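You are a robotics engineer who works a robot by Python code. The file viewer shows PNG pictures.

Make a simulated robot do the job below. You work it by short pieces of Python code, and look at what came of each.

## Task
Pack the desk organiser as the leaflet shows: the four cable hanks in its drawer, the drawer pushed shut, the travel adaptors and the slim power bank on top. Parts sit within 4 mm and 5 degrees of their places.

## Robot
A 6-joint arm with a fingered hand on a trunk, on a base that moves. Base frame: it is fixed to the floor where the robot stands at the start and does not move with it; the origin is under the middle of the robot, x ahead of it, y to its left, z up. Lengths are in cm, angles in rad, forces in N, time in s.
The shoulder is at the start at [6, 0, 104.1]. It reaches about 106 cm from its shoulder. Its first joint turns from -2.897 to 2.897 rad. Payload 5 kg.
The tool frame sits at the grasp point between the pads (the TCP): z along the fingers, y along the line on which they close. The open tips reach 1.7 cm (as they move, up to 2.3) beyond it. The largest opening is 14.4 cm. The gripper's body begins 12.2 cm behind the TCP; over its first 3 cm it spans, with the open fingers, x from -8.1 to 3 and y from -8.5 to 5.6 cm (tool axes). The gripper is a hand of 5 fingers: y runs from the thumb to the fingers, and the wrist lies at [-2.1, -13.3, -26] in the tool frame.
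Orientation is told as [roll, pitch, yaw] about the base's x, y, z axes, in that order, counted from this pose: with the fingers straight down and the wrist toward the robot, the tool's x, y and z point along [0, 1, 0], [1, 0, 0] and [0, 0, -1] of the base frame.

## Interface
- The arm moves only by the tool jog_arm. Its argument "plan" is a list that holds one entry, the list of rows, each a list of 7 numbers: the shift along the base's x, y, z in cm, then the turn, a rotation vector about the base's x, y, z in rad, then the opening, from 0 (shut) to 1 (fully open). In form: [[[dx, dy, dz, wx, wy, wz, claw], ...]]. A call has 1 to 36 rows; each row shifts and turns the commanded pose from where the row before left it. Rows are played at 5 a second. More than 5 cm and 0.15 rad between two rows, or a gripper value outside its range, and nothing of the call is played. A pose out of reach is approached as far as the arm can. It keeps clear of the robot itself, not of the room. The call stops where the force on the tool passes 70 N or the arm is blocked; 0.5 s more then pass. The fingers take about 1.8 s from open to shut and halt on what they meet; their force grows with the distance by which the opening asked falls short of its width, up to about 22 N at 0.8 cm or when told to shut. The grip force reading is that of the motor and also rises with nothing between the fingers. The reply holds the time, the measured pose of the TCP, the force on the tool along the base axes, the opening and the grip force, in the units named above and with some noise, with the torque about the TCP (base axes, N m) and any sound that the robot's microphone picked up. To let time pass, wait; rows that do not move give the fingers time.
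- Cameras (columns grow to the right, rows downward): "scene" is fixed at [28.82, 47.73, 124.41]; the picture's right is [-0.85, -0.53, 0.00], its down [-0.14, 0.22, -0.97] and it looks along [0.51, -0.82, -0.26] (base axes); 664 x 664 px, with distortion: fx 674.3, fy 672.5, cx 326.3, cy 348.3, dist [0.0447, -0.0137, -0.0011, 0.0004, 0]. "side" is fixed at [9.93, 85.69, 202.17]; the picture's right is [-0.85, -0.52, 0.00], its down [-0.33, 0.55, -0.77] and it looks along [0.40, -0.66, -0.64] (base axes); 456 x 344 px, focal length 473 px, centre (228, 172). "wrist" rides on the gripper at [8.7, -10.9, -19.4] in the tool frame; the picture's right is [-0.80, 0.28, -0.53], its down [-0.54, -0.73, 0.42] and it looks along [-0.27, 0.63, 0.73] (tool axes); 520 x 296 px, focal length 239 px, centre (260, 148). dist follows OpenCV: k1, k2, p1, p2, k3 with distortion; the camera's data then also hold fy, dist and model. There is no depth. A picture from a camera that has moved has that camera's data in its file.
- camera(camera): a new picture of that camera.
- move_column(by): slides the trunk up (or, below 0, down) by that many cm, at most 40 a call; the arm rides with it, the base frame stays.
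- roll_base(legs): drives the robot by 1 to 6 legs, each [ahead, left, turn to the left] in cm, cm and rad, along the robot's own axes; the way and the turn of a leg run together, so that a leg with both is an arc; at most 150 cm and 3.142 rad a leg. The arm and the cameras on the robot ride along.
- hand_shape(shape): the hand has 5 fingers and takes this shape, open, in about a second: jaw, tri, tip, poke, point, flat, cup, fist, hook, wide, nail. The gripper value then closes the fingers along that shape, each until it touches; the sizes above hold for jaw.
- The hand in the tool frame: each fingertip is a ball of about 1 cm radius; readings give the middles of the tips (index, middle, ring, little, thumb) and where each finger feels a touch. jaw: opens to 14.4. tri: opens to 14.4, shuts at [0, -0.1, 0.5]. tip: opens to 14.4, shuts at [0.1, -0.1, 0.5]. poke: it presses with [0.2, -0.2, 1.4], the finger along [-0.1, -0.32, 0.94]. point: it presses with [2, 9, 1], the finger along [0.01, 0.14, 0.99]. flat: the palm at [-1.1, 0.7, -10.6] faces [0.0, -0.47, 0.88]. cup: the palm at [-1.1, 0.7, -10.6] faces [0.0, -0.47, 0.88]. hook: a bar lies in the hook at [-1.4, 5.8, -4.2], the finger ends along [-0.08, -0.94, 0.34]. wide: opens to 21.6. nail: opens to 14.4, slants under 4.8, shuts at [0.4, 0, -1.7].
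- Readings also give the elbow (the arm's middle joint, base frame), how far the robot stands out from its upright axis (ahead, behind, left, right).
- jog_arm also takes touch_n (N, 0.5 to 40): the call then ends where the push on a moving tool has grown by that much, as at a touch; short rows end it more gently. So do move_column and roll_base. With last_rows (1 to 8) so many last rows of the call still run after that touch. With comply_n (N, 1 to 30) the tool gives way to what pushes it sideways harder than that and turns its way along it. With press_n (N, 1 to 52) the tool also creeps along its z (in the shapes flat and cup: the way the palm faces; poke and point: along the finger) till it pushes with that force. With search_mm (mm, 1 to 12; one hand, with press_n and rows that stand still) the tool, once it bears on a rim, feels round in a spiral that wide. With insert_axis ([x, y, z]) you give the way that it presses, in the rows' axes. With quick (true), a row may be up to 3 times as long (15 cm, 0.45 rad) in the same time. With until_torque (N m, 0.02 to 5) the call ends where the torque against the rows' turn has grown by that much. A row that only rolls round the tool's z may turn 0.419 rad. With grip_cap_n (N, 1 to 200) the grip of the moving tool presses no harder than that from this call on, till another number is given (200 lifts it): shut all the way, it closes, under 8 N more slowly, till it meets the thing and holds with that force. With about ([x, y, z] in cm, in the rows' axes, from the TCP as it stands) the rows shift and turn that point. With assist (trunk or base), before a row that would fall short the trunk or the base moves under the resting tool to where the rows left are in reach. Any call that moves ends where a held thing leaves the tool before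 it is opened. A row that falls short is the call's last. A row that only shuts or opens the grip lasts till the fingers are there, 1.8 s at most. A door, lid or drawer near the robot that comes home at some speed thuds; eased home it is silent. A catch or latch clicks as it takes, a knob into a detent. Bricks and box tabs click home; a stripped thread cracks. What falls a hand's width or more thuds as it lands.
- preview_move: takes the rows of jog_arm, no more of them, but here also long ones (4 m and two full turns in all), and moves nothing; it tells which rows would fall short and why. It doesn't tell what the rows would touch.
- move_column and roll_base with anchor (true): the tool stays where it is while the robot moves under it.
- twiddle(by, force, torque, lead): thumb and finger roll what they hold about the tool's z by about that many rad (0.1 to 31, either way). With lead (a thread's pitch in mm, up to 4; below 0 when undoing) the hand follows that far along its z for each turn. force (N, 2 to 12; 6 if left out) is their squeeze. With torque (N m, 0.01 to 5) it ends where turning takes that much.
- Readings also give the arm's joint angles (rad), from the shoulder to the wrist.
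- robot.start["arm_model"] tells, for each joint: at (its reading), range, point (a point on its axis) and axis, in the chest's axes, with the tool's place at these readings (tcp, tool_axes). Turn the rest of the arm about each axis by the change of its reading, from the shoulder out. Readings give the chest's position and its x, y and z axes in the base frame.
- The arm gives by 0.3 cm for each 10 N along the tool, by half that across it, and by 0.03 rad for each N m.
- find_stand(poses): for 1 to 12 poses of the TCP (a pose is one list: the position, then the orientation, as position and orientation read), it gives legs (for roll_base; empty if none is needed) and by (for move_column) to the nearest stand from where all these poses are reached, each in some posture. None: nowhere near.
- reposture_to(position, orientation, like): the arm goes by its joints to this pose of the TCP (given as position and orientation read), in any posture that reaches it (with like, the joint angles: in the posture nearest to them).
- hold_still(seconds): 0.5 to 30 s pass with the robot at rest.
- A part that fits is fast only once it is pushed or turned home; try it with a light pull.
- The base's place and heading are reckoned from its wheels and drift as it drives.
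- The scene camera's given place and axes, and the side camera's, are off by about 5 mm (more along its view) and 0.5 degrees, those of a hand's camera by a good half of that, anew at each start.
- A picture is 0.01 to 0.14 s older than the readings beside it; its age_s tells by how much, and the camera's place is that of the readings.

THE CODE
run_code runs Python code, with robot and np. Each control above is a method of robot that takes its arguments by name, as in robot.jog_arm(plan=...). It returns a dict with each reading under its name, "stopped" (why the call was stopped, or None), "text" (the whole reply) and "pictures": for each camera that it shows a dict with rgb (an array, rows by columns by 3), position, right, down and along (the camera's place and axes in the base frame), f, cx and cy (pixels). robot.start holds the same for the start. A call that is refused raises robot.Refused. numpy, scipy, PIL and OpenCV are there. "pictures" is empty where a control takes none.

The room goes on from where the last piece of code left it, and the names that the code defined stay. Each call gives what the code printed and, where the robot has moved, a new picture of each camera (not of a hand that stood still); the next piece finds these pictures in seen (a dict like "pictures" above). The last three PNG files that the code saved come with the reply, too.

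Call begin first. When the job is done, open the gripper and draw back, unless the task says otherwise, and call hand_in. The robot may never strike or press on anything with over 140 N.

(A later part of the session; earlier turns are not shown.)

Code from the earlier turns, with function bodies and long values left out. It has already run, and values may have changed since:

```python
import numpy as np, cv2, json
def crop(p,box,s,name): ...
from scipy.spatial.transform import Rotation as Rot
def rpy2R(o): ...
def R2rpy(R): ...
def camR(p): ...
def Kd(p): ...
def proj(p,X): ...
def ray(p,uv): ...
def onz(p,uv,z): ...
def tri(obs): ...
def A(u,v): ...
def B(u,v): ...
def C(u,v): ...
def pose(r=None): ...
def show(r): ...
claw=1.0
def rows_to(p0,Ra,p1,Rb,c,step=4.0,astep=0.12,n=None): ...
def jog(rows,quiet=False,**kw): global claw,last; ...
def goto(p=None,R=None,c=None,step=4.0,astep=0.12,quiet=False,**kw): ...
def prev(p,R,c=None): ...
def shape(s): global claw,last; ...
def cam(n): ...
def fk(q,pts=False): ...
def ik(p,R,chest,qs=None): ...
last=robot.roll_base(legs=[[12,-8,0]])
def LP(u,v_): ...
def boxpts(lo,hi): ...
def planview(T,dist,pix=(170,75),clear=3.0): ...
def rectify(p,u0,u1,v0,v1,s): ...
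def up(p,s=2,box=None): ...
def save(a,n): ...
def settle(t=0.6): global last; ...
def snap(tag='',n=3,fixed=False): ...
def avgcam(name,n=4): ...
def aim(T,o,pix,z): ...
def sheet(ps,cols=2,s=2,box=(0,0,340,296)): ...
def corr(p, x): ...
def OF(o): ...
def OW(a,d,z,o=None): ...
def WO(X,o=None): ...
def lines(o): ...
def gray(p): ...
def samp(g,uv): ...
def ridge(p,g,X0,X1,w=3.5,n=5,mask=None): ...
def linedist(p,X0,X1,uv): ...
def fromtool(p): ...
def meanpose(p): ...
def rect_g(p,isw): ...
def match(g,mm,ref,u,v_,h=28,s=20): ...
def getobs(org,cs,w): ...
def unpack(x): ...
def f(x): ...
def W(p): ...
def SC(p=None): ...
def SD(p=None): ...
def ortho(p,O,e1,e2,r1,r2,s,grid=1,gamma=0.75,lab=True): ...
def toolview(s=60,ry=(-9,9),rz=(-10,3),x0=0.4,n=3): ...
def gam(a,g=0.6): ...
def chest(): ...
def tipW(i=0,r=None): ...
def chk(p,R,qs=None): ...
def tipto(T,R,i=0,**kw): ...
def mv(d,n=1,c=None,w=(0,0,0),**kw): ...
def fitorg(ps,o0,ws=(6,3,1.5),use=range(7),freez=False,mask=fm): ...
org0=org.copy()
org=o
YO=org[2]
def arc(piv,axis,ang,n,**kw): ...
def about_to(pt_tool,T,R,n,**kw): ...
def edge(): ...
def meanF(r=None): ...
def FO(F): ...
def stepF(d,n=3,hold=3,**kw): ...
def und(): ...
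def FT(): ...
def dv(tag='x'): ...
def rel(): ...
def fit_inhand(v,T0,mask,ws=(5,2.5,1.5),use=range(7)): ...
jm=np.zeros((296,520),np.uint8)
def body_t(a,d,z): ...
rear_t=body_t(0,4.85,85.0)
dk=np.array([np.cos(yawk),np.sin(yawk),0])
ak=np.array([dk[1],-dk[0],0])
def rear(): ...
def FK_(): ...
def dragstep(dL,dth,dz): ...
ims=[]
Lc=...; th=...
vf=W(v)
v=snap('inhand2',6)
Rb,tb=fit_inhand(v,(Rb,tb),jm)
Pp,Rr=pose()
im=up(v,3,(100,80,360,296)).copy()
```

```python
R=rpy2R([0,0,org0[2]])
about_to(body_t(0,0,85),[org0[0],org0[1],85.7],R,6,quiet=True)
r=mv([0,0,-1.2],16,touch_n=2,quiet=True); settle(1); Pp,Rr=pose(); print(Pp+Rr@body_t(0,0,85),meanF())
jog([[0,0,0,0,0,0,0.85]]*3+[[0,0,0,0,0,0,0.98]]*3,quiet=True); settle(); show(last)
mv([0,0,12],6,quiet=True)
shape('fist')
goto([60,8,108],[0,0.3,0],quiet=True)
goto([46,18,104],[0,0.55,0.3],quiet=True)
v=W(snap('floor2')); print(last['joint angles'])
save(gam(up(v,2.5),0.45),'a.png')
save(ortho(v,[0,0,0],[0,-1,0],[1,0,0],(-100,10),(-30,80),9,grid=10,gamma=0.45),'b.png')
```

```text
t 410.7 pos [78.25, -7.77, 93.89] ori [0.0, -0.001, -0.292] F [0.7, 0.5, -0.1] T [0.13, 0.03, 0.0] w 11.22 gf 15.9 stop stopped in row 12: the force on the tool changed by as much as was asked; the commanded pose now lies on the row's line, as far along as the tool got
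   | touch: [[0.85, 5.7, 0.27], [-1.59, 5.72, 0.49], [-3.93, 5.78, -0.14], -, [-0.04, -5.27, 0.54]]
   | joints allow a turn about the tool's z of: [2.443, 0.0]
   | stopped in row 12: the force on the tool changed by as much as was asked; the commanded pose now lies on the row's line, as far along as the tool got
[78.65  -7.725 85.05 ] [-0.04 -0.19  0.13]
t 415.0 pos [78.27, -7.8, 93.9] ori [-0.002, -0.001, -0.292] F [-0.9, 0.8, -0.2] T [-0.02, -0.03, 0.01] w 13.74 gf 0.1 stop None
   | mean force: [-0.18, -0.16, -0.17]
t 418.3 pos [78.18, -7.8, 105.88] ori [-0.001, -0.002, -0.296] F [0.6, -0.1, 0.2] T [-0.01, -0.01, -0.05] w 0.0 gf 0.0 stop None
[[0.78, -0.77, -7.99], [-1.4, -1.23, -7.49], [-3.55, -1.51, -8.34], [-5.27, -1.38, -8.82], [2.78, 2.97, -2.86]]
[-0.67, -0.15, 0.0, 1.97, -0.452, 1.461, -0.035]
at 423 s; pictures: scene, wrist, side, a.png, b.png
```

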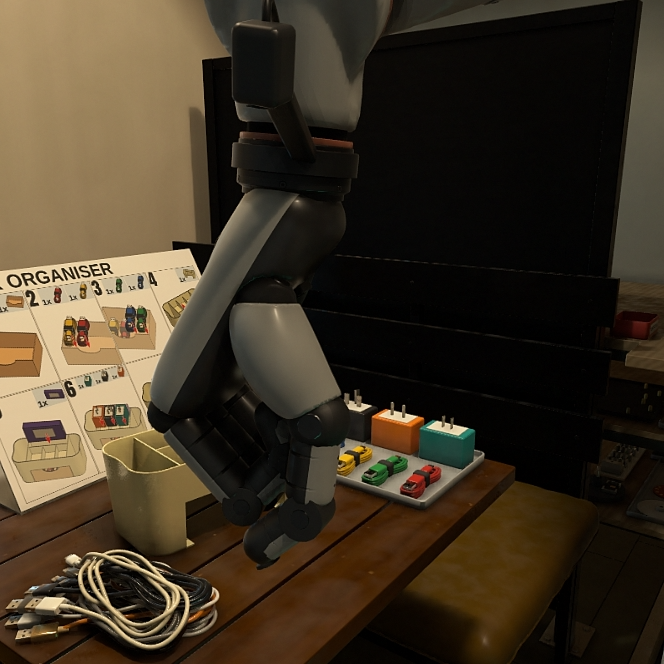

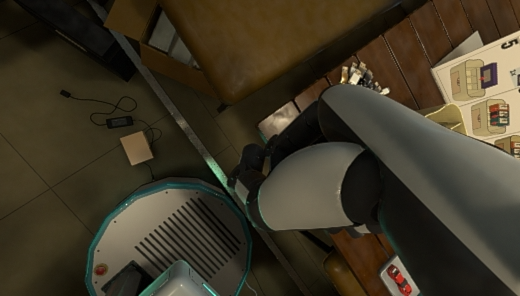

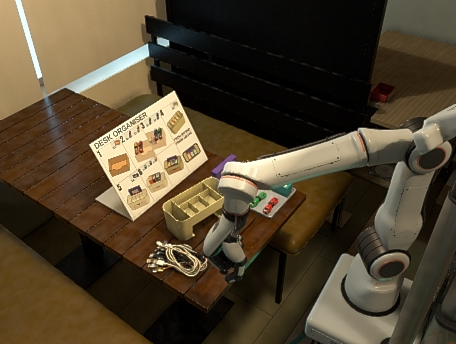

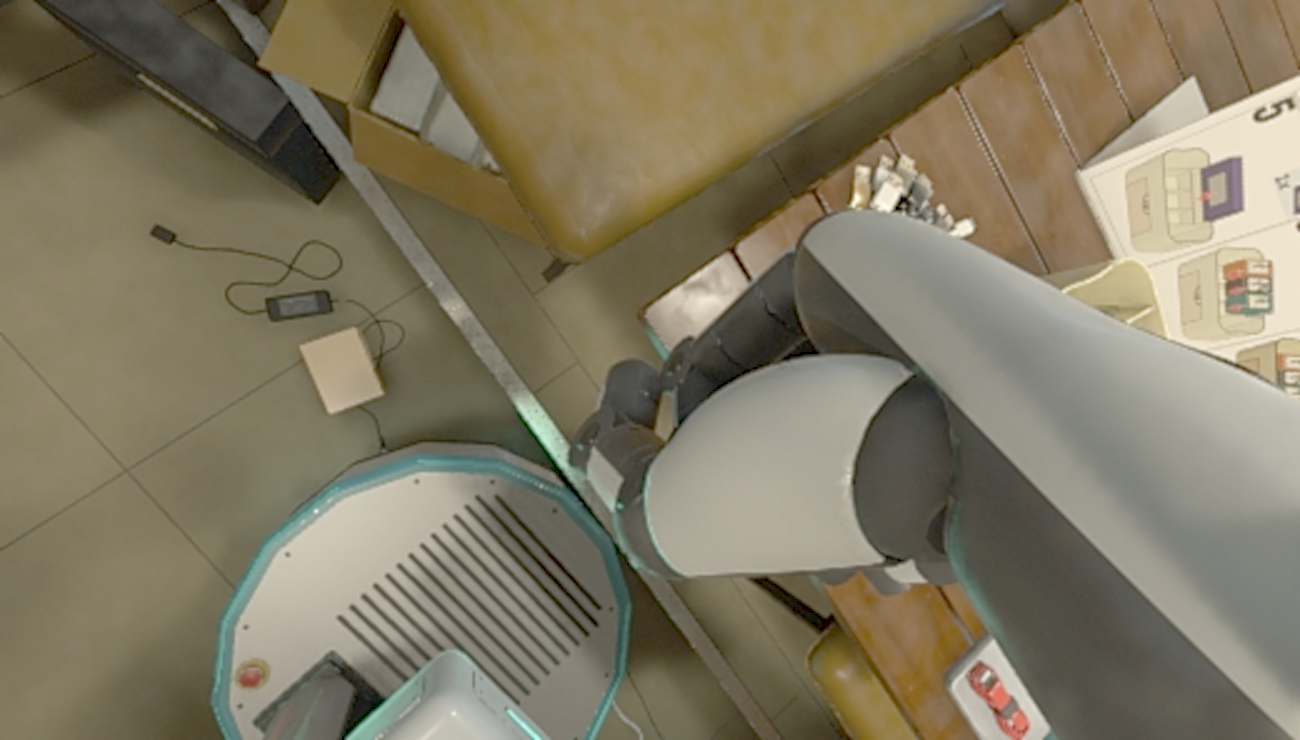

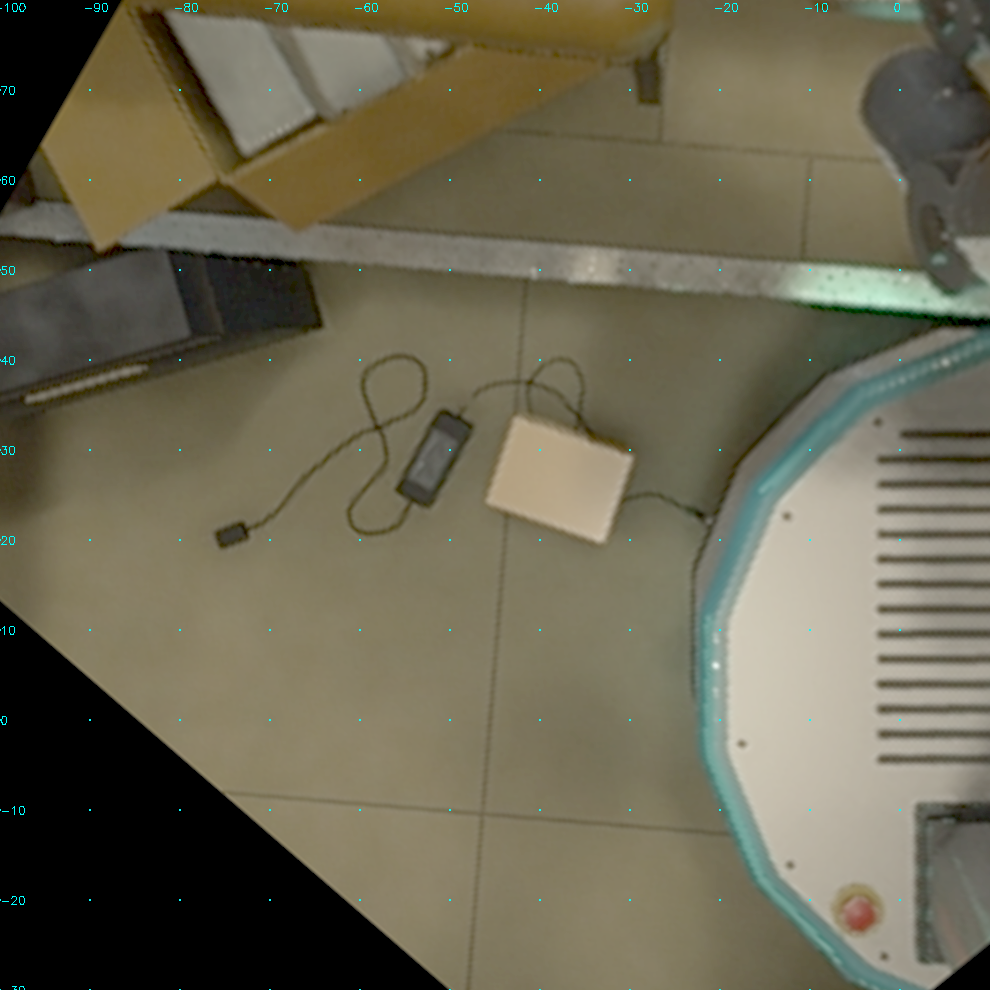

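```python
Yd=-0.357
q=chk([36,22,100],[0,0,Yd]); J=fk(q,True)[2]+chest(); print(J.round(0))
for p in ([27.5,37.7,45],[27.5,37.7,20],[27.5,37.7,3]):
    q,e=ik(np.array(p),rpy2R([0,0,Yd]),chest()-[0,0,40],q); print(q,e,(fk(q,True)[2]+chest()-[0,0,40])[2:].round(0).tolist())
goto([36,22,100],[0,0,Yd],quiet=True); show(last)
last=robot.move_column(by=-40,touch_n=10); show(last); print(last['chest position'])
prev([27.5,33,30],[0,0.1,Yd])
```

```text
[ 36  22 100] [ 0.    0.   -0.36] [-1.42 -0.28  2.27 -1.13  1.62  1.5 ] err 0.00
[[ 18.  -8.  87.]
 [ 18.  -8. 104.]
 [ 17. -14. 139.]
 [ 19.  -1. 137.]
 [ 23.  25. 126.]
 [ 27.  23. 120.]]
[-1.646  0.348  0.     1.968 -1.034  1.429  1.937] 3.3757879834431534e-14 [[17.0, 8.0, 96.0], [16.0, 20.0, 90.0], [14.0, 40.0, 71.0], [18.0, 39.0, 65.0]]
[-1.646  0.902  0.     1.873 -1.075  1.     2.429] 4.7973535689036443e-14 [[16.0, 22.0, 83.0], [15.0, 30.0, 72.0], [14.0, 40.0, 46.0], [18.0, 39.0, 40.0]]
[-1.646  1.348  0.     1.563 -1.141  0.894  2.602] 1.1616908240920228e-10 [[15.0, 27.0, 68.0], [15.0, 34.0, 56.0], [14.0, 40.0, 29.0], [18.0, 39.0, 23.0]]
t 424.9 pos [35.92, 22.0, 99.98] ori [0.007, -0.013, -0.359] F [0.1, -0.4, 0.1] T [0.01, 0.05, 0.02] w 13.63 gf 0.0 stop None
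   | joints allow a turn about the tool's z of: [2.443, -1.222]
t 450.3 pos [35.84, 21.9, 60.03] ori [0.002, -0.008, -0.356] F [0.0, -0.2, 0.4] T [0.01, 0.02, 0.02] w 13.63 gf 0.1 stop None
[12.0, -8.14, 64.35]
every row is in reach
fingertips at the last pose, as now bent (base frame): [[28.0, 33.8, 38.2], [27.0, 32.0, 38.2], [25.9, 30.0, 38.9], [25.4, 28.4, 39.5], [31.2, 34.8, 32.4]]
at 450 s; pictures: scene, wrist, side
```

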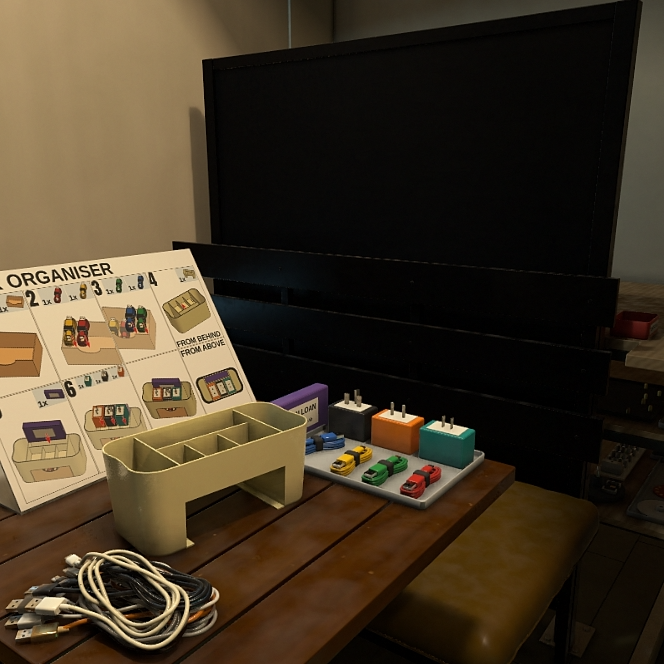

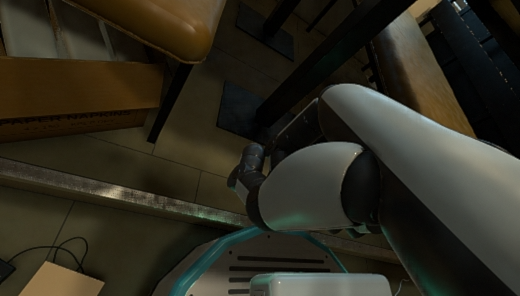

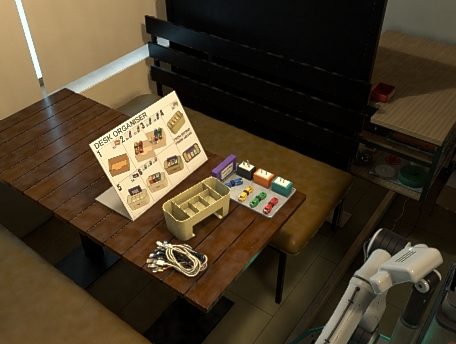

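```python
goto([27.5,34,38],[0,0.1,Yd],quiet=True,touch_n=15)
fv=[]
for p,o_ in [([22,34,20],[0,0.1,Yd]),([31,35,14],[0,0.2,Yd])]:
    goto(p,o_,quiet=True,touch_n=10); fv.append(W(snap('fl')))
show(last); print(last['joint angles'])
save(np.vstack([gam(up(v,2.5),0.5) for v in fv]),'a.png')
save(np.hstack([ortho(v,[0,0,5.1],[0,-1,0],[1,0,0],(-48,-27),(17,38),34,grid=2,gamma=0.6) for v in fv]),'b.png')
```

```text
t 475.7 pos [31.17, 34.89, 14.1] ori [-0.002, 0.195, -0.358] F [-0.3, 0.3, 0.1] T [-0.02, 0.03, 0.01] w 13.63 gf 0.0 stop None
   | mean force: [0.33, -0.12, -0.18]
[-1.456, 0.956, 0.0, 1.963, -1.114, 0.632, 2.553]
at 476 s; pictures: scene, wrist, side, a.png, b.png
```

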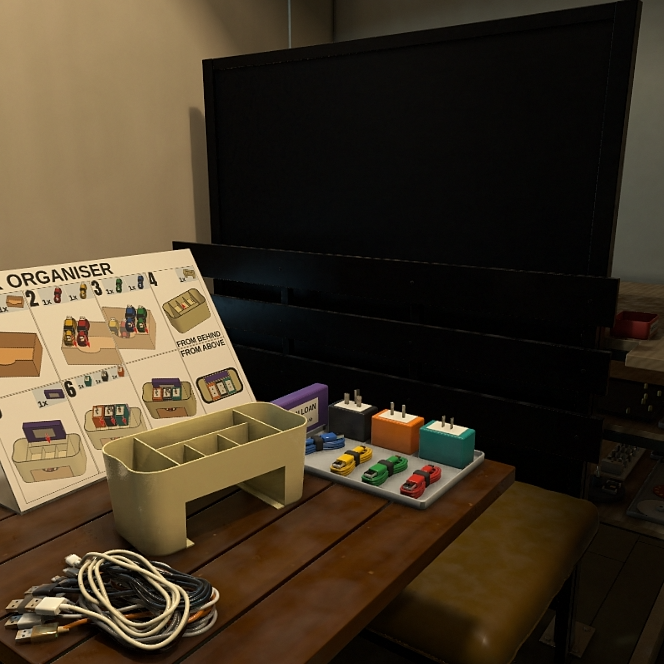

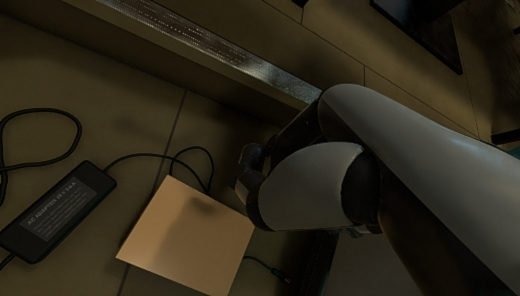

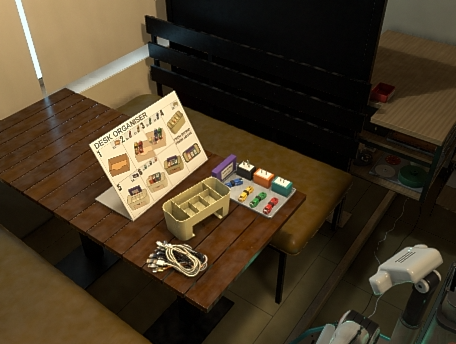

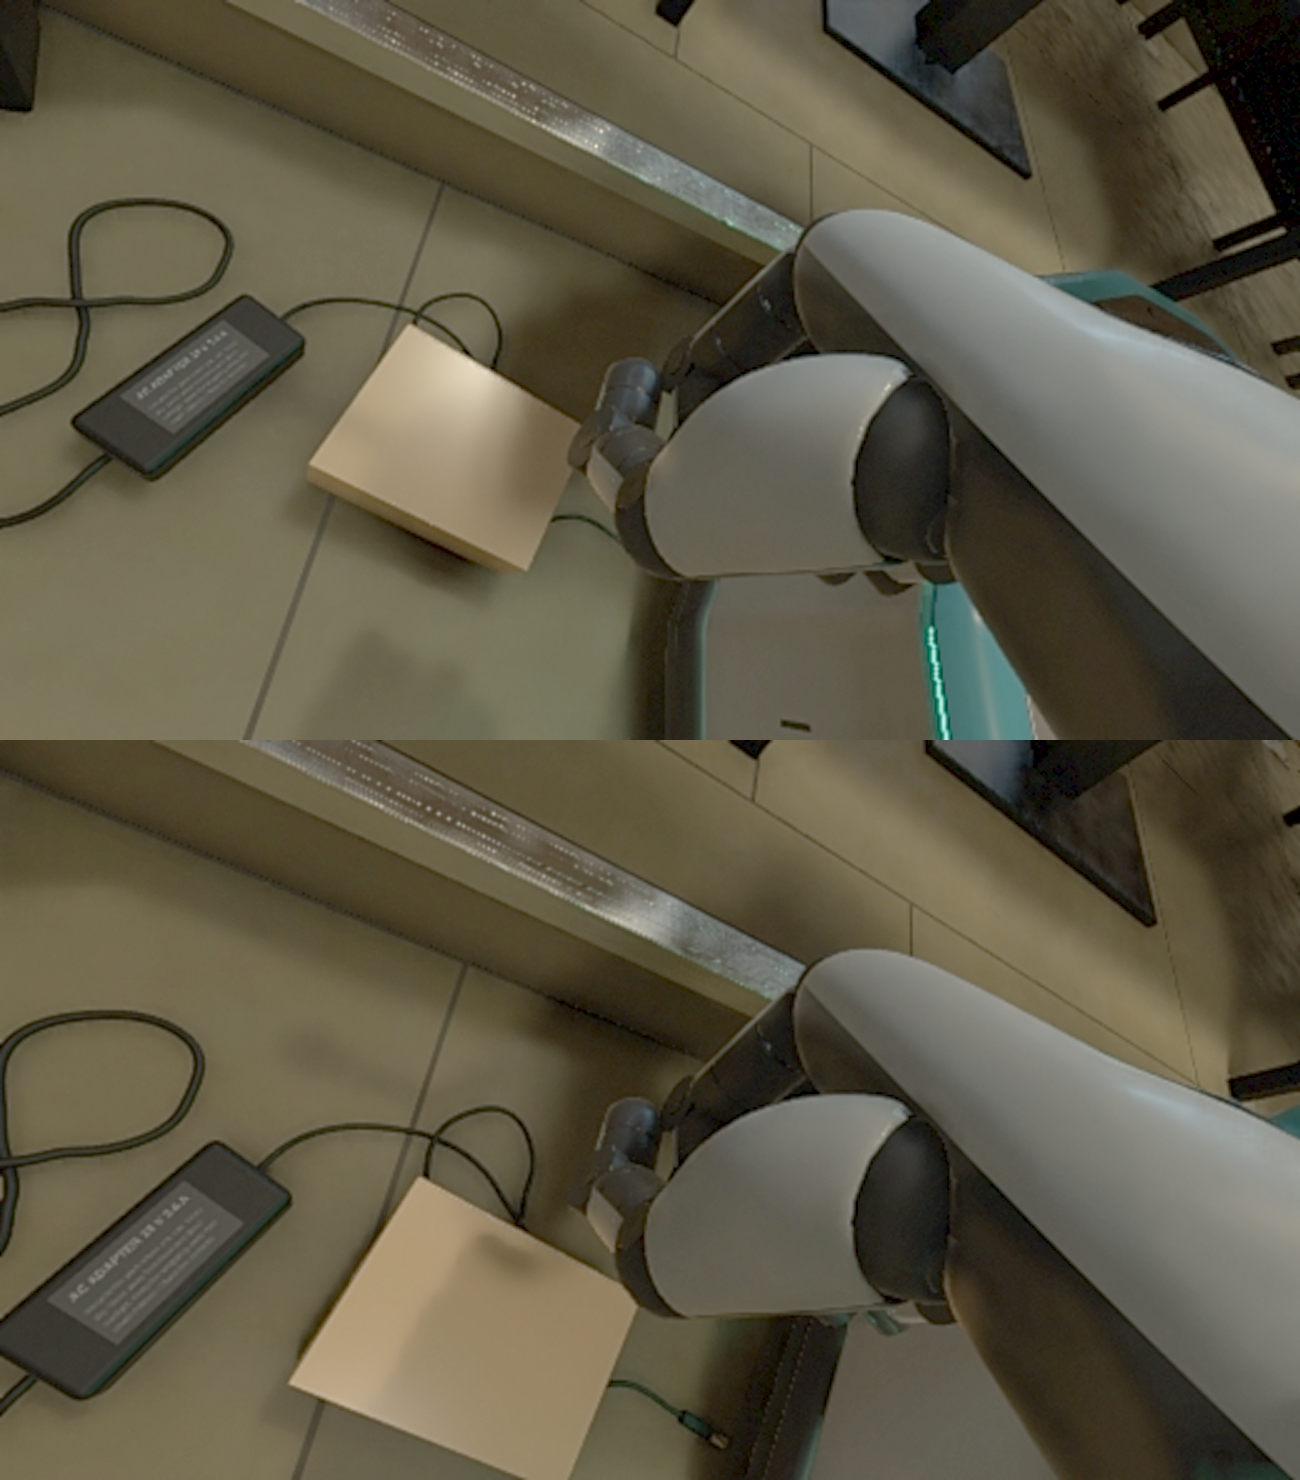

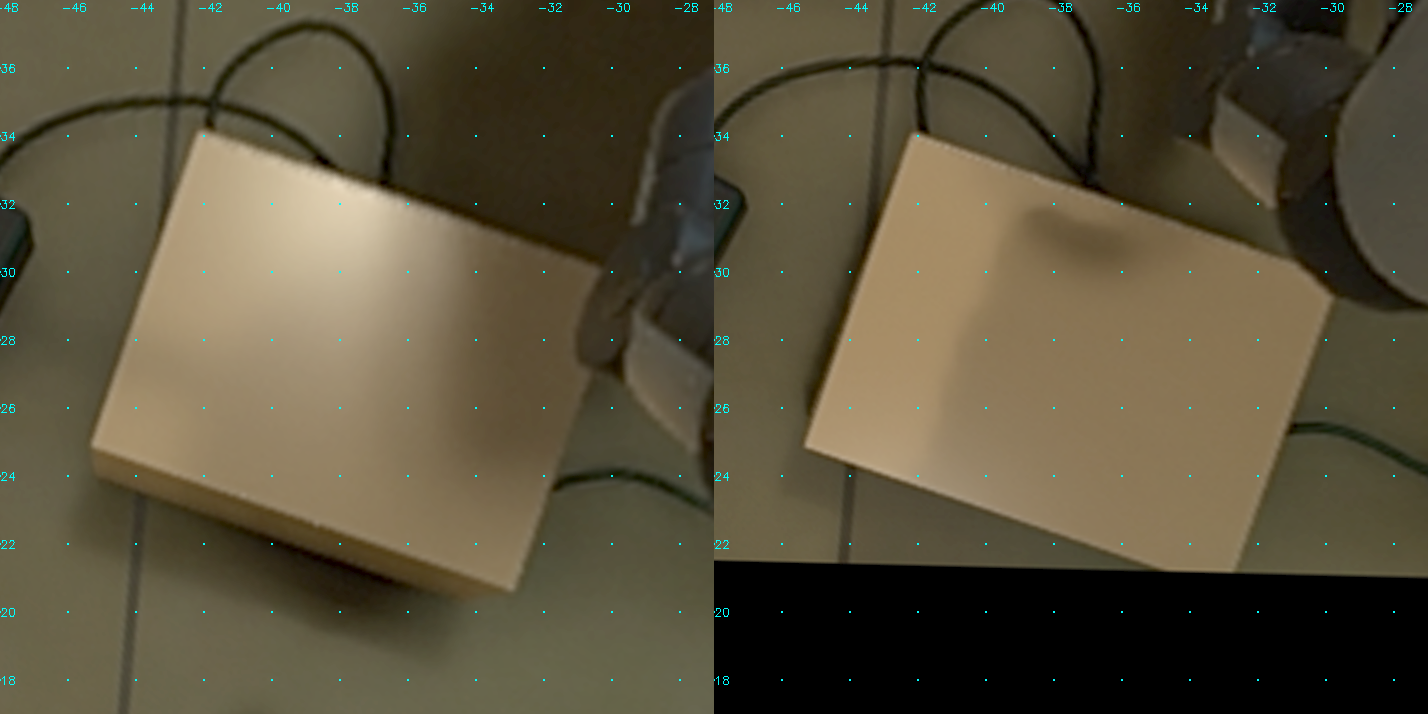

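```python
Yd=-0.33; Rd=rpy2R([0,0,Yd])
goto([27.4,37.5,14],Rd,quiet=True)
shape('jaw')
goto([27.4,37.5,7.5],Rd,quiet=True,touch_n=5); settle()
goto([27.4,37.5,3.6],Rd,step=1,touch_n=4); 
jog([[0,0,0,0,0,0,0.78]]*2,grip_cap_n=10,quiet=True)
jog([[0,0,0,0,0,0,0.5]]*6,grip_cap_n=10,quiet=True); settle(); show(last); print(last['fingertips'])
Pd,Rdg=pose()
mv([0,0,6],6,quiet=True); settle(1.5); show(last)
```

```text
t 477.6 pos [27.42, 37.52, 14.15] ori [-0.002, 0.006, -0.33] F [-0.3, -0.1, 0.0] T [-0.02, -0.03, 0.01] w 13.36 gf 0.0 stop None
[[0.9, 7.61, 0.63], [-1.62, 7.13, 0.6], [-3.85, 6.97, 0.24], [-6.14, 6.75, -2.02], [0.16, -7.98, 0.45]]
t 483.2 pos [27.35, 37.6, 3.48] ori [0.004, -0.001, -0.331] F [-0.5, 0.6, 0.2] T [0.02, -0.01, 0.0] w 13.86 gf 0.1 stop None
   | joints allow a turn about the tool's z of: [1.92, -0.873]
t 487.2 pos [27.35, 37.6, 3.5] ori [0.004, -0.001, -0.331] F [0.2, -0.5, -0.2] T [0.0, -0.02, 0.01] w 9.14 gf 9.7 stop None
   | mean force: [-0.08, -0.13, 0.29]
   | touch: [[0.93, 4.76, 0.58], [-1.66, 4.73, 0.62], [-3.86, 4.73, 0.08], [-6.05, 4.6, -1.77], [-0.02, -4.91, 0.44]]
[[0.9, 5.44, 0.6], [-1.61, 5.48, 0.63], [-3.98, 5.45, 0.03], [-5.96, 5.15, -1.77], [0.12, -5.85, 0.41]]
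t 490.4 pos [27.22, 37.5, 9.48] ori [0.004, -0.001, -0.331] F [0.0, 0.6, 0.3] T [0.01, -0.02, 0.01] w 9.15 gf 10.5 stop None
   | mean force: [0.17, 0.04, -0.3]
   | touch: [[0.91, 4.68, 0.63], [-1.58, 4.75, 0.66], [-3.92, 4.56, -0.05], [-5.97, 4.59, -1.82], [-0.03, -5.09, 0.37]]
at 490 s; pictures: scene, wrist, side
```

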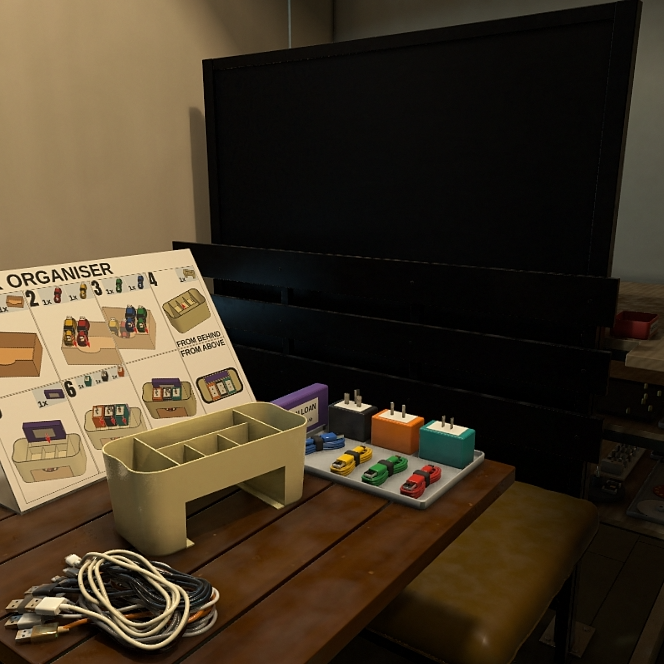

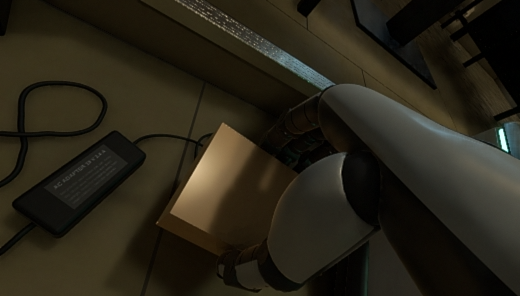

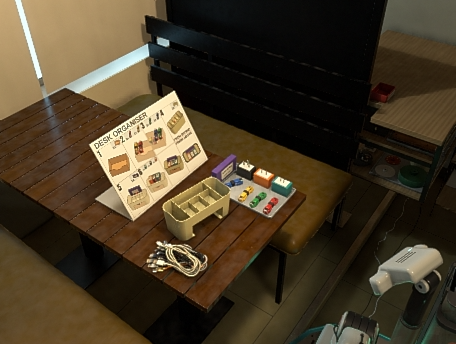

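```python
goto([27.5,35,40],Rd,step=3,quiet=True)
goto([36,22,60],Rd,step=3,quiet=True); show(last)
last=robot.move_column(by=40); show(last); print(last['chest position'])
goto([48,14,104],Rd,step=3,quiet=True); show(last)
def lean(yaw,b):  # b>0: hand leans toward tool +x (camera side down)
    R=rpy2R([0,0,yaw]); return Rot.from_rotvec(-R[:,1]*b).as_matrix()@R
print(lean(0,0.5)[:,2])
for yaw in (YO,0.0):
  for pos in ([62,-4],):
    qs=np.array(last['joint angles'])
    for b,z in ((0,88.5),(0.4,88.5),(0.85,88.5),(0.85,93),(0.4,95),(0,95),(-0.4,95),(-0.72,92),(-0.72,88.5)):
        qs=chk([*pos,z],lean(yaw,b),qs)
```

```text
t 495.6 pos [35.82, 22.16, 60.0] ori [-0.002, -0.001, -0.327] F [0.2, -0.2, -0.1] T [0.04, -0.03, -0.01] w 9.15 gf 9.9 stop None
   | touch: [[0.81, 4.62, 0.58], [-1.58, 4.55, 0.62], [-3.83, 4.62, -0.02], [-6.07, 4.66, -1.7], [0.04, -5.07, 0.42]]
   | joints allow a turn about the tool's z of: [2.443, -1.047]
t 501.1 pos [35.94, 22.31, 99.89] ori [-0.004, -0.003, -0.328] F [0.0, -0.8, -0.2] T [0.01, 0.03, -0.02] w 9.15 gf 9.7 stop None
   | touch: [[0.9, 4.73, 0.57], [-1.71, 4.65, 0.66], [-3.89, 4.63, 0.03], [-5.98, 4.54, -1.82], [0.0, -5.06, 0.35]]
[11.93, -7.96, 104.18]
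t 502.9 pos [47.94, 13.95, 104.06] ori [0.005, 0.008, -0.333] F [0.5, -0.6, 0.4] T [-0.02, -0.01, 0.03] w 9.15 gf 9.7 stop None
   | touch: [[0.94, 4.72, 0.57], [-1.61, 4.57, 0.64], [-3.95, 4.51, -0.11], [-5.98, 4.59, -1.75], [-0.01, -5.15, 0.36]]
   | joints allow a turn about the tool's z of: [2.967, -0.873]
[ 0.    -0.479 -0.878]
[62.  -4.  88.5] [ 0.   0.  -0.3] [-0.19 -0.15  2.47 -1.02  0.42  1.18] err 0.00
[62.  -4.  88.5] [-0.4  0.  -0.3] [-0.44  0.04  2.31 -1.31  0.95  1.12] err 0.00
[62.  -4.  88.5] [-0.85  0.   -0.3 ] [-0.6   0.33  2.11 -1.53  1.45  0.9 ] err 0.00
[62 -4 93] [-0.85  0.   -0.3 ] [-0.6   0.25  2.1  -1.52  1.51  0.78] err 0.00
[62 -4 95] [-0.4  0.  -0.3] [-0.44 -0.08  2.25 -1.22  1.07  0.89] err 0.00
[62 -4 95] [ 0.   0.  -0.3] [-0.19 -0.27  2.4  -0.77  0.59  0.81] err 0.00
[62 -4 95] [ 0.4  0.  -0.3] [ 0.13 -0.32  2.52  0.67  0.35 -0.44] err 0.00
[62 -4 92] [ 0.72  0.   -0.3 ] [ 0.38 -0.11  2.57  1.42  0.72 -1.4 ] err 0.81
[62.  -4.  88.5] [ 0.72  0.   -0.3 ] [ 0.38  0.01  2.57  1.55  0.74 -1.59] err 1.13
[62.  -4.  88.5] [0. 0. 0.] [-0.06 -0.16  2.49 -0.26  0.2   0.21] err 0.00
[62.  -4.  88.5] [-0.4  0.   0. ] [-0.38 -0.07  2.43 -1.37  0.67  1.05] err 0.00
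[62.  -4.  88.5] [-0.85  0.    0.  ] [-0.62  0.19  2.32 -1.68  1.22  0.98] err 0.00
[62 -4 93] [-0.85  0.    0.  ] [-0.62  0.09  2.3  -1.62  1.26  0.83] err 0.00
[62 -4 95] [-0.4  0.   0. ] [-0.38 -0.2   2.36 -1.16  0.78  0.73] err 0.00
[62 -4 95] [0. 0. 0.] [-0.06 -0.28  2.41 -0.21  0.43  0.03] err 0.00
[62 -4 95] [0.4 0.  0. ] [ 0.26 -0.21  2.42  0.84  0.66 -1.07] err 0.00
[62 -4 92] [0.72 0.   0.  ] [ 0.45  0.03  2.42  1.12  0.99 -1.54] err 0.00
[62.  -4.  88.5] [0.72 0.   0.  ] [ 0.45  0.13  2.44  1.22  0.97 -1.68] err 0.00
at 503 s; pictures: scene, wrist, side
```

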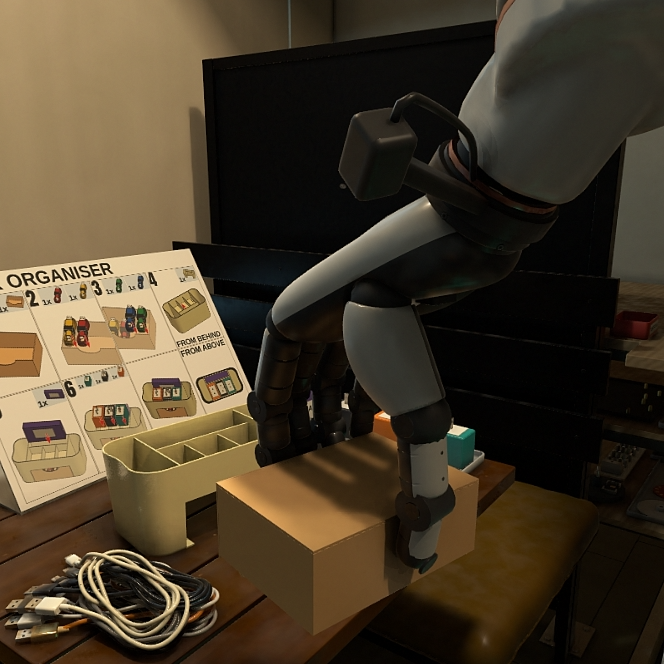

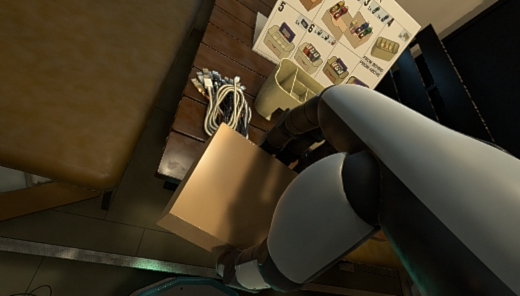

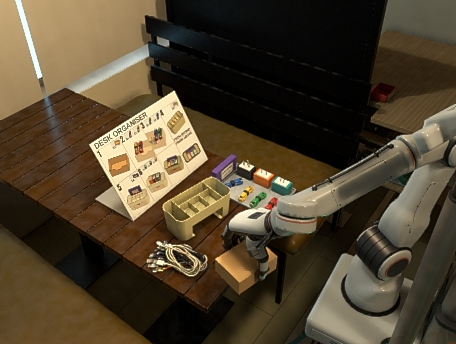

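```python
def path(seq,qs=None):
    qs=np.array(last['joint angles'] if qs is None else qs,float); p0,Ra=None,None
    for p,R in seq:
        p=np.array(p,float)
        if p0 is not None:
            w=Rot.from_matrix(R@Ra.T).as_rotvec(); em=0
            for s in np.linspace(0,1,6)[1:-1]:
                qs,e=ik(p0+(p-p0)*s,Rot.from_rotvec(w*s).as_matrix()@Ra,chest(),qs); em=max(em,e)
            if em>0.05: print('   on the way err',round(em,2))
        qs=chk(p,R,qs); p0,Ra=p,R
    return qs
c=[63,-5]
for psi in (-1.87,-2.15):
    print(psi)
    path([pose(),([*c,100],lean(-1.2,0)),([*c,100],lean(psi,0)),([*c,88.5],lean(psi,0)),([*c,102],lean(psi,0)),([*c,102],lean(-0.3,0)),([*c,102],lean(psi+np.pi,0)),([*c,102],lean(psi+np.pi,0.9)),([*c,88.3],lean(psi+np.pi,0.9)),([*c,97],lean(psi+np.pi,0.9)),([*c,97],lean(0,0)),([*c,92],lean(0,-0.67))])
```

```text
-1.87
[ 47.94  13.95 104.06] [ 0.01  0.01 -0.33] [-0.96 -0.43  2.28 -1.06  1.39  1.13] err 0.00
[ 63.  -5. 100.] [ 0.   0.  -1.2] [-0.37 -0.05  2.06 -1.11  1.45  1.42] err 0.00
[ 63.  -5. 100.] [ 0.    0.   -1.87] [-0.34  0.19  1.78 -1.14  1.94  1.67] err 0.00
[63.  -5.  88.5] [ 0.    0.   -1.87] [-0.34  0.32  1.91 -1.01  1.63  1.95] err 0.00
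[ 63.  -5. 102.] [ 0.    0.   -1.87] [-0.34  0.17  1.75 -1.17  2.    1.62] err 0.00
[ 63.  -5. 102.] [ 0.   0.  -0.3] [-0.15 -0.33  2.26 -0.64  0.77  0.53] err 0.00
[ 63.  -5. 102.] [0.   0.   1.27] [ 0.24  0.03  1.92  0.27  1.47 -2.18] err 0.00
[ 63.  -5. 102.] [-0.9   0.    1.27] [ 0.18 -0.49  2.57  1.14  0.67 -2.94] err 0.95
   on the way err 4.45
[63.  -5.  88.3] [-0.9   0.    1.27] [ 0.07 -0.21  2.57  1.32  0.46 -3.  ] err 5.42
   on the way err 4.8
[63. -5. 97.] [-0.9   0.    1.27] [ 0.16 -0.38  2.57  1.21  0.62 -3.  ] err 2.49
   on the way err 1.76
[63. -5. 97.] [0. 0. 0.] [-0.03 -0.28  2.35 -0.17  0.49 -0.07] err 0.00
[63. -5. 92.] [0.67 0.   0.  ] [ 0.44  0.03  2.39  1.1   0.94 -1.5 ] err 0.00
-2.15
[ 47.94  13.95 104.06] [ 0.01  0.01 -0.33] [-0.96 -0.43  2.28 -1.06  1.39  1.13] err 0.00
[ 63.  -5. 100.] [ 0.   0.  -1.2] [-0.37 -0.05  2.06 -1.11  1.45  1.42] err 0.00
[ 63.  -5. 100.] [ 0.    0.   -2.15] [-0.29  0.27  1.67 -1.13  2.12  1.76] err 0.00
[63.  -5.  88.5] [ 0.    0.   -2.15] [-0.29  0.4   1.8  -0.95  1.78  2.04] err 0.00
[ 63.  -5. 102.] [ 0.    0.   -2.15] [-0.29  0.26  1.64 -1.17  2.18  1.71] err 0.00
[ 63.  -5. 102.] [ 0.   0.  -0.3] [-0.15 -0.33  2.26 -0.64  0.77  0.53] err 0.00
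[ 63.  -5. 102.] [0.   0.   0.99] [ 0.23 -0.08  2.03  0.36  1.25 -1.89] err 0.00
[ 63.  -5. 102.] [-0.9   0.    0.99] [-0.11 -0.53  2.57  0.47  0.16 -1.71] err 1.60
   on the way err 4.65
[63.  -5.  88.3] [-0.9   0.    0.99] [-0.06 -0.2   2.57  1.74  0.16 -3.  ] err 5.45
   on the way err 4.93
[63. -5. 97.] [-0.9   0.    0.99] [-0.11 -0.4   2.57  0.86  0.1  -2.06] err 3.15
   on the way err 1.66
[63. -5. 97.] [0. 0. 0.] [-0.03 -0.28  2.35 -0.17  0.49 -0.07] err 0.00
[63. -5. 92.] [0.67 0.   0.  ] [ 0.44  0.03  2.39  1.1   0.94 -1.5 ] err 0.00
at 503 s; pictures: none, as the robot has not moved
```

```python
def setdown(R,P,dz=0.6,tn=1.8,slow=1.2):
    goto(np.array(P)+[0,0,dz+1.0],R,step=2,quiet=True,touch_n=3); settle(0.5)
    goto(np.array(P)+[0,0,dz],R,step=0.5,quiet=True,touch_n=3)
    r=mv([0,0,-slow],int(slow/0.07),touch_n=tn,quiet=True); settle(0.8); print('down',pose()[0],meanF(),bool(r['stopped']))
def touches(): print([l for l in last['text'].split('\n') if l.startswith('touch')],last['width'],last['grip_force'])
def grip(c0,c1,cap,n=6):
    if c0 is not None: jog([[0,0,0,0,0,0,c0]]*2,grip_cap_n=cap,quiet=True)
    jog([[0,0,0,0,0,0,c1]]*n,grip_cap_n=cap,quiet=True); settle(0.5); touches()
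def openup(c,n=4): jog([[0,0,0,0,0,0,c]]*n,quiet=True); settle(0.5); touches()
import io,contextlib
_show=show
def show(r):
    print('t',r['clock'],'pos',r['position'],'ori',r['orientation'],'F',r['ft_force'],'w',r['width'],'gf',r['grip_force'],'stop',(r['stopped'] or '')[:60])
    for l in r['text'].split('\n'):
        if l.split(':')[0] in ('touch','mean force','sound','heard','microphone') or 'thud' in l or 'click' in l: print('   |',l)
c=np.array([63.3,-4,88.5])
goto([60,0,100],lean(-1.2,0),step=3,astep=0.08,quiet=True)
goto(c+[0,0,6],lean(-1.87,0),step=3,astep=0.08,quiet=True)
setdown(lean(-1.87,0),c)
openup(0.85); mv([0,0,8],4,quiet=True)
goto(c+[0,0,13],lean(-0.3,0),quiet=True); goto(c+[0,0,13],lean(1.272,0),quiet=True); goto(c+[0,0,5],quiet=True); settle(); show(last)
```

```text
t 514.5 pos [63.16, -4.1, 88.44] ori [-0.002, 0.004, -1.872] F [-0.1, 0.8, 1.5] w 9.15 gf 10.6 stop stopped in row 10: the force on the tool changed by as much 
   | touch: [[1.0, 4.75, 0.59], [-1.5, 4.61, 0.42], [-3.9, 4.64, -0.09], [-5.99, 4.47, -1.81], [0.07, -5.12, 0.43]]
down [63.16 -4.1  88.44] [0.05 0.16 1.28] True
[] 12.19 0.1
t 527.0 pos [63.29, -4.08, 93.6] ori [-0.001, -0.005, 1.268] F [0.7, -0.7, -1.5] w 12.2 gf 0.1 stop 
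   | mean force: [0.29, -0.04, 0.15]
at 527 s; pictures: scene, wrist, side
```

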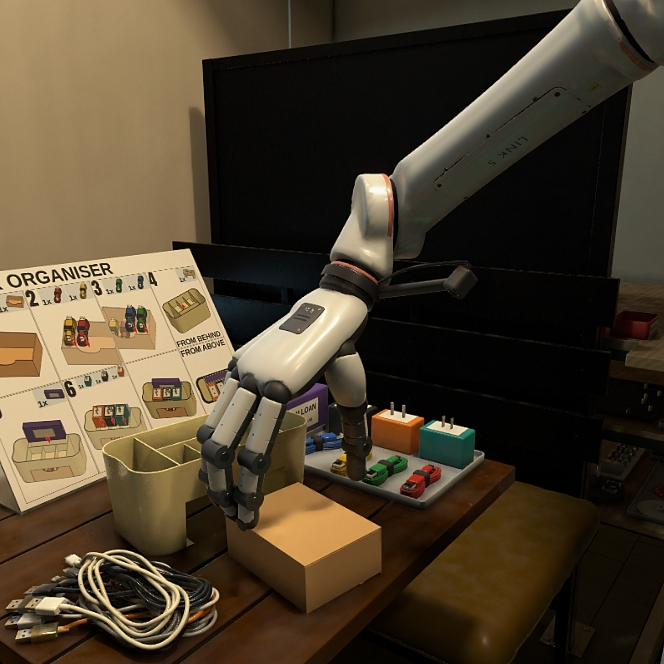

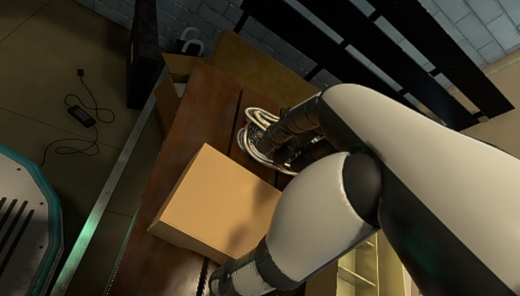

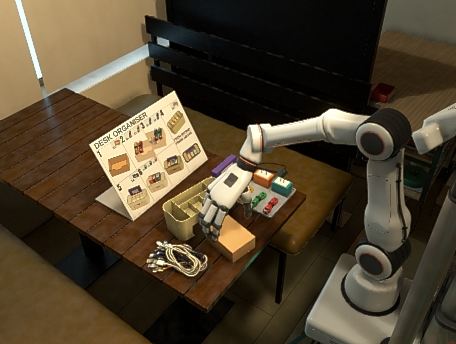

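```python
goto([63.2,-3.9,88.5],lean(1.272,0),step=1,touch_n=4,quiet=True)
grip(0.76,0.5,10)
mv([0,0,3],3,quiet=True)
c=np.array([62,-3,88.5])
goto(c+[0,0,9],step=2,quiet=True)
goto(c+[0,0,9],lean(0,0),astep=0.08,quiet=True)
setdown(lean(0,0),c)
Pd,Rdg=pose()
openup(0.85); mv([0,0,8],4,quiet=True)
path([pose(),(c+[0,0,8],lean(0,0.9)),(c+[0,0,-0.2],lean(0,0.9)),(c+[0,0,9],lean(0,0.9)),(c+[0,0,9],lean(0,0)),(c+[0,0,3],lean(0,-0.67))])
goto(c+[0,0,9],lean(0,0.9),astep=0.08,quiet=True); settle(); show(last)
```

```text
['touch: [[0.9, 4.85, 0.48], [-1.41, 4.74, 0.53], [-3.88, 4.68, 0.03], [-6.07, 4.56, -1.61], [0.01, -4.83, 0.49]]'] 9.15 10.3
t 547.7 pos [62.0, -3.0, 88.38] ori [-0.007, -0.003, 0.003] F [0.0, 0.2, 1.5] w 9.03 gf 9.8 stop stopped in row 13: the force on the tool changed by as much 
   | touch: [[0.8, 4.79, 0.56], [-1.55, 4.68, 0.53], [-3.77, 4.6, -0.01], -, [-0.02, -4.83, 0.41]]
down [61.98 -3.   88.38] [ 0.25  0.11 -0.04] True
[] 12.09 0.1
[61.93 -2.94 96.33] [-0.01 -0.    0.  ] [-0.1  -0.31  2.39 -0.28  0.48  0.09] err 0.00
[62.  -3.  96.5] [-0.9  0.   0. ] [-0.66  0.06  2.25 -1.62  1.37  0.7 ] err 0.00
[62.  -3.  88.3] [-0.9  0.   0. ] [-0.66  0.24  2.29 -1.69  1.29  0.96] err 0.00
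[62.  -3.  97.5] [-0.9  0.   0. ] [-0.66  0.04  2.24 -1.61  1.38  0.67] err 0.00
[62.  -3.  97.5] [0. 0. 0.] [-0.09 -0.32  2.37 -0.26  0.52  0.05] err 0.00
[62.  -3.  91.5] [0.67 0.   0.  ] [ 0.4   0.    2.44  1.15  0.91 -1.51] err 0.00
t 556.4 pos [62.03, -3.2, 97.52] ori [-0.898, -0.004, -0.003] F [-1.1, 0.0, -1.5] w 12.09 gf 0.1 stop 
   | mean force: [0.05, -0.26, -0.04]
at 556 s; pictures: scene, wrist, side
```

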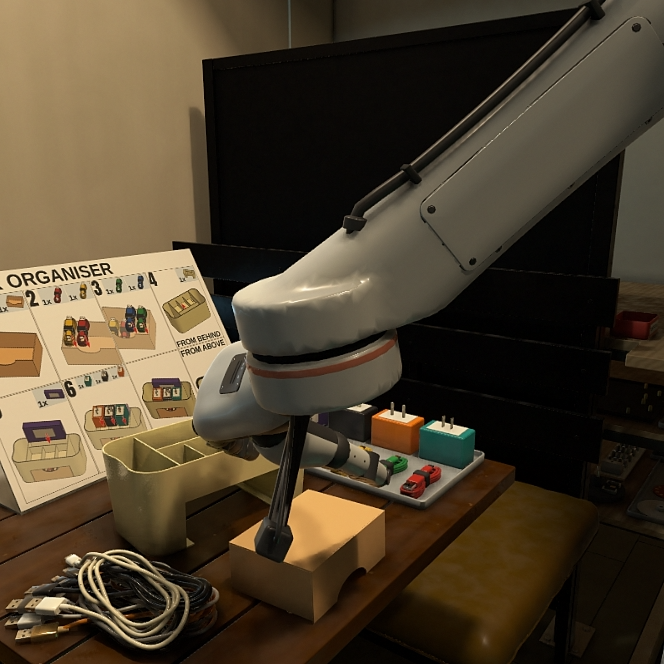

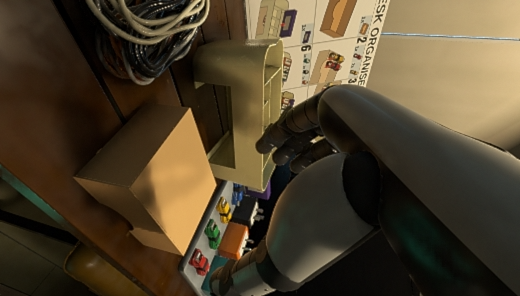

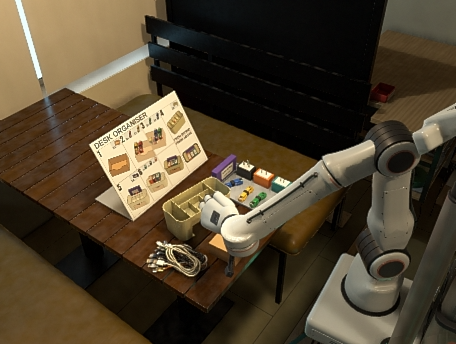

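```python
goto([62,-3,93],lean(0,0.9),step=1.5,quiet=True,touch_n=4)
goto([62,-3,88.2],lean(0,0.9),step=1,quiet=True,touch_n=3); settle(); show(last)
grip(0.76,0.55,12)
Pg,Rg=pose()
mv([0,0,3],4,quiet=True); settle(); show(last)
mv([0,0,7],4,quiet=True)
Rn=Rot.from_rotvec([np.pi/2,0,0]).as_matrix()@Rg
goto([62,-3,98],Rn,astep=0.07,quiet=True); settle(); show(last)
```

```text
t 561.5 pos [61.87, -3.02, 88.47] ori [-0.895, 0.004, 0.003] F [-0.2, 0.6, 0.2] w 12.09 gf 0.0 stop 
   | mean force: [0.22, -0.11, 0.08]
['touch: [[0.92, 4.93, 0.49], [-1.6, 4.89, 0.53], -, -, [-0.03, -4.83, 0.45]]'] 9.14 11.2
t 566.8 pos [61.99, -2.94, 91.22] ori [-0.895, 0.004, 0.003] F [-0.3, -0.3, -0.4] w 9.14 gf 11.8 stop 
   | mean force: [0.14, -0.08, -0.33]
   | touch: [[0.87, 4.96, 0.45], [-1.61, 4.89, 0.49], -, -, [0.02, -4.77, 0.52]]
t 574.4 pos [61.97, -2.93, 97.85] ori [0.675, -0.006, -0.003] F [0.4, -0.5, 0.3] w 9.05 gf 11.6 stop 
   | mean force: [-0.01, 0.23, -0.45]
   | touch: [[0.9, 4.87, 0.52], [-1.62, 4.92, 0.52], -, -, [0.0, -4.8, 0.5]]
at 574 s; pictures: scene, wrist, side
```

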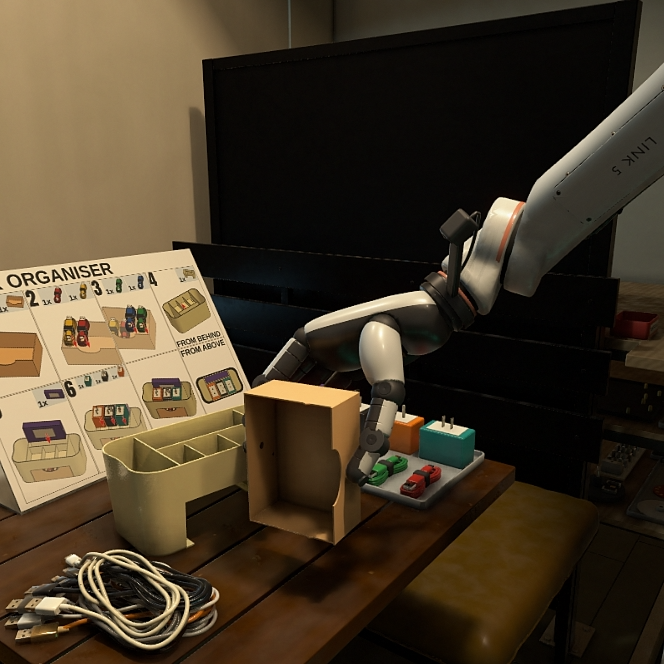

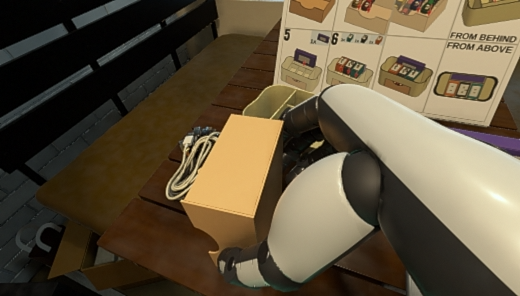

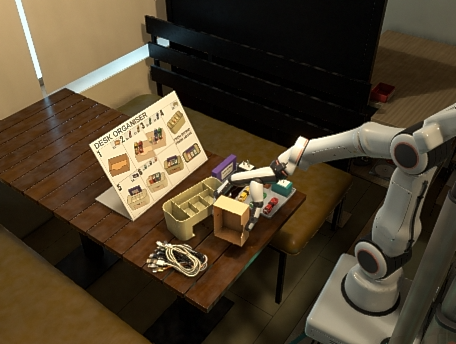

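```python
goto([61,-1,96],Rn,step=1,quiet=True)
setdown(Rn,[61,-1,91.55])
Ps,Rs=pose()
openup(0.82)
mv(-Rs[:,2]*3,3,quiet=True); mv([0,0,9],5,quiet=True)
goto([61,-1,104],lean(0,0.2),astep=0.1,quiet=True)
goto([61,3,104],lean(0,0.95),astep=0.1,quiet=True)
v=W(snap('stand')); show(last)
print(Ps)
save(np.hstack([ortho(v,[Ps[0]-4.94,0,0],[0,-1,0],[0,0,1],(-6,8),(84,100),40),ortho(SC(),[Ps[0]-4.94,0,0],[0,-1,0],[0,0,1],(-6,8),(84,100),40)]),'a.png')
```

```text
t 580.2 pos [60.92, -0.9, 91.88] ori [0.677, -0.006, -0.001] F [-0.5, 0.2, 1.4] w 9.02 gf 12.1 stop stopped in row 6: the force on the tool changed by as much a
   | touch: [[0.91, 4.83, 0.48], [-1.6, 4.9, 0.46], -, -, [0.07, -4.72, 0.47]]
down [60.91 -0.9  91.88] [-0.1   0.09  0.98] True
[] 11.69 0.0
t 591.5 pos [61.17, 3.0, 103.91] ori [-0.952, 0.004, 0.002] F [-0.2, 0.2, 0.1] w 11.69 gf 0.1 stop 
   | mean force: [0.13, 0.0, 0.13]
[60.91 -0.9  91.88]
at 592 s; pictures: scene, wrist, side, a.png
```

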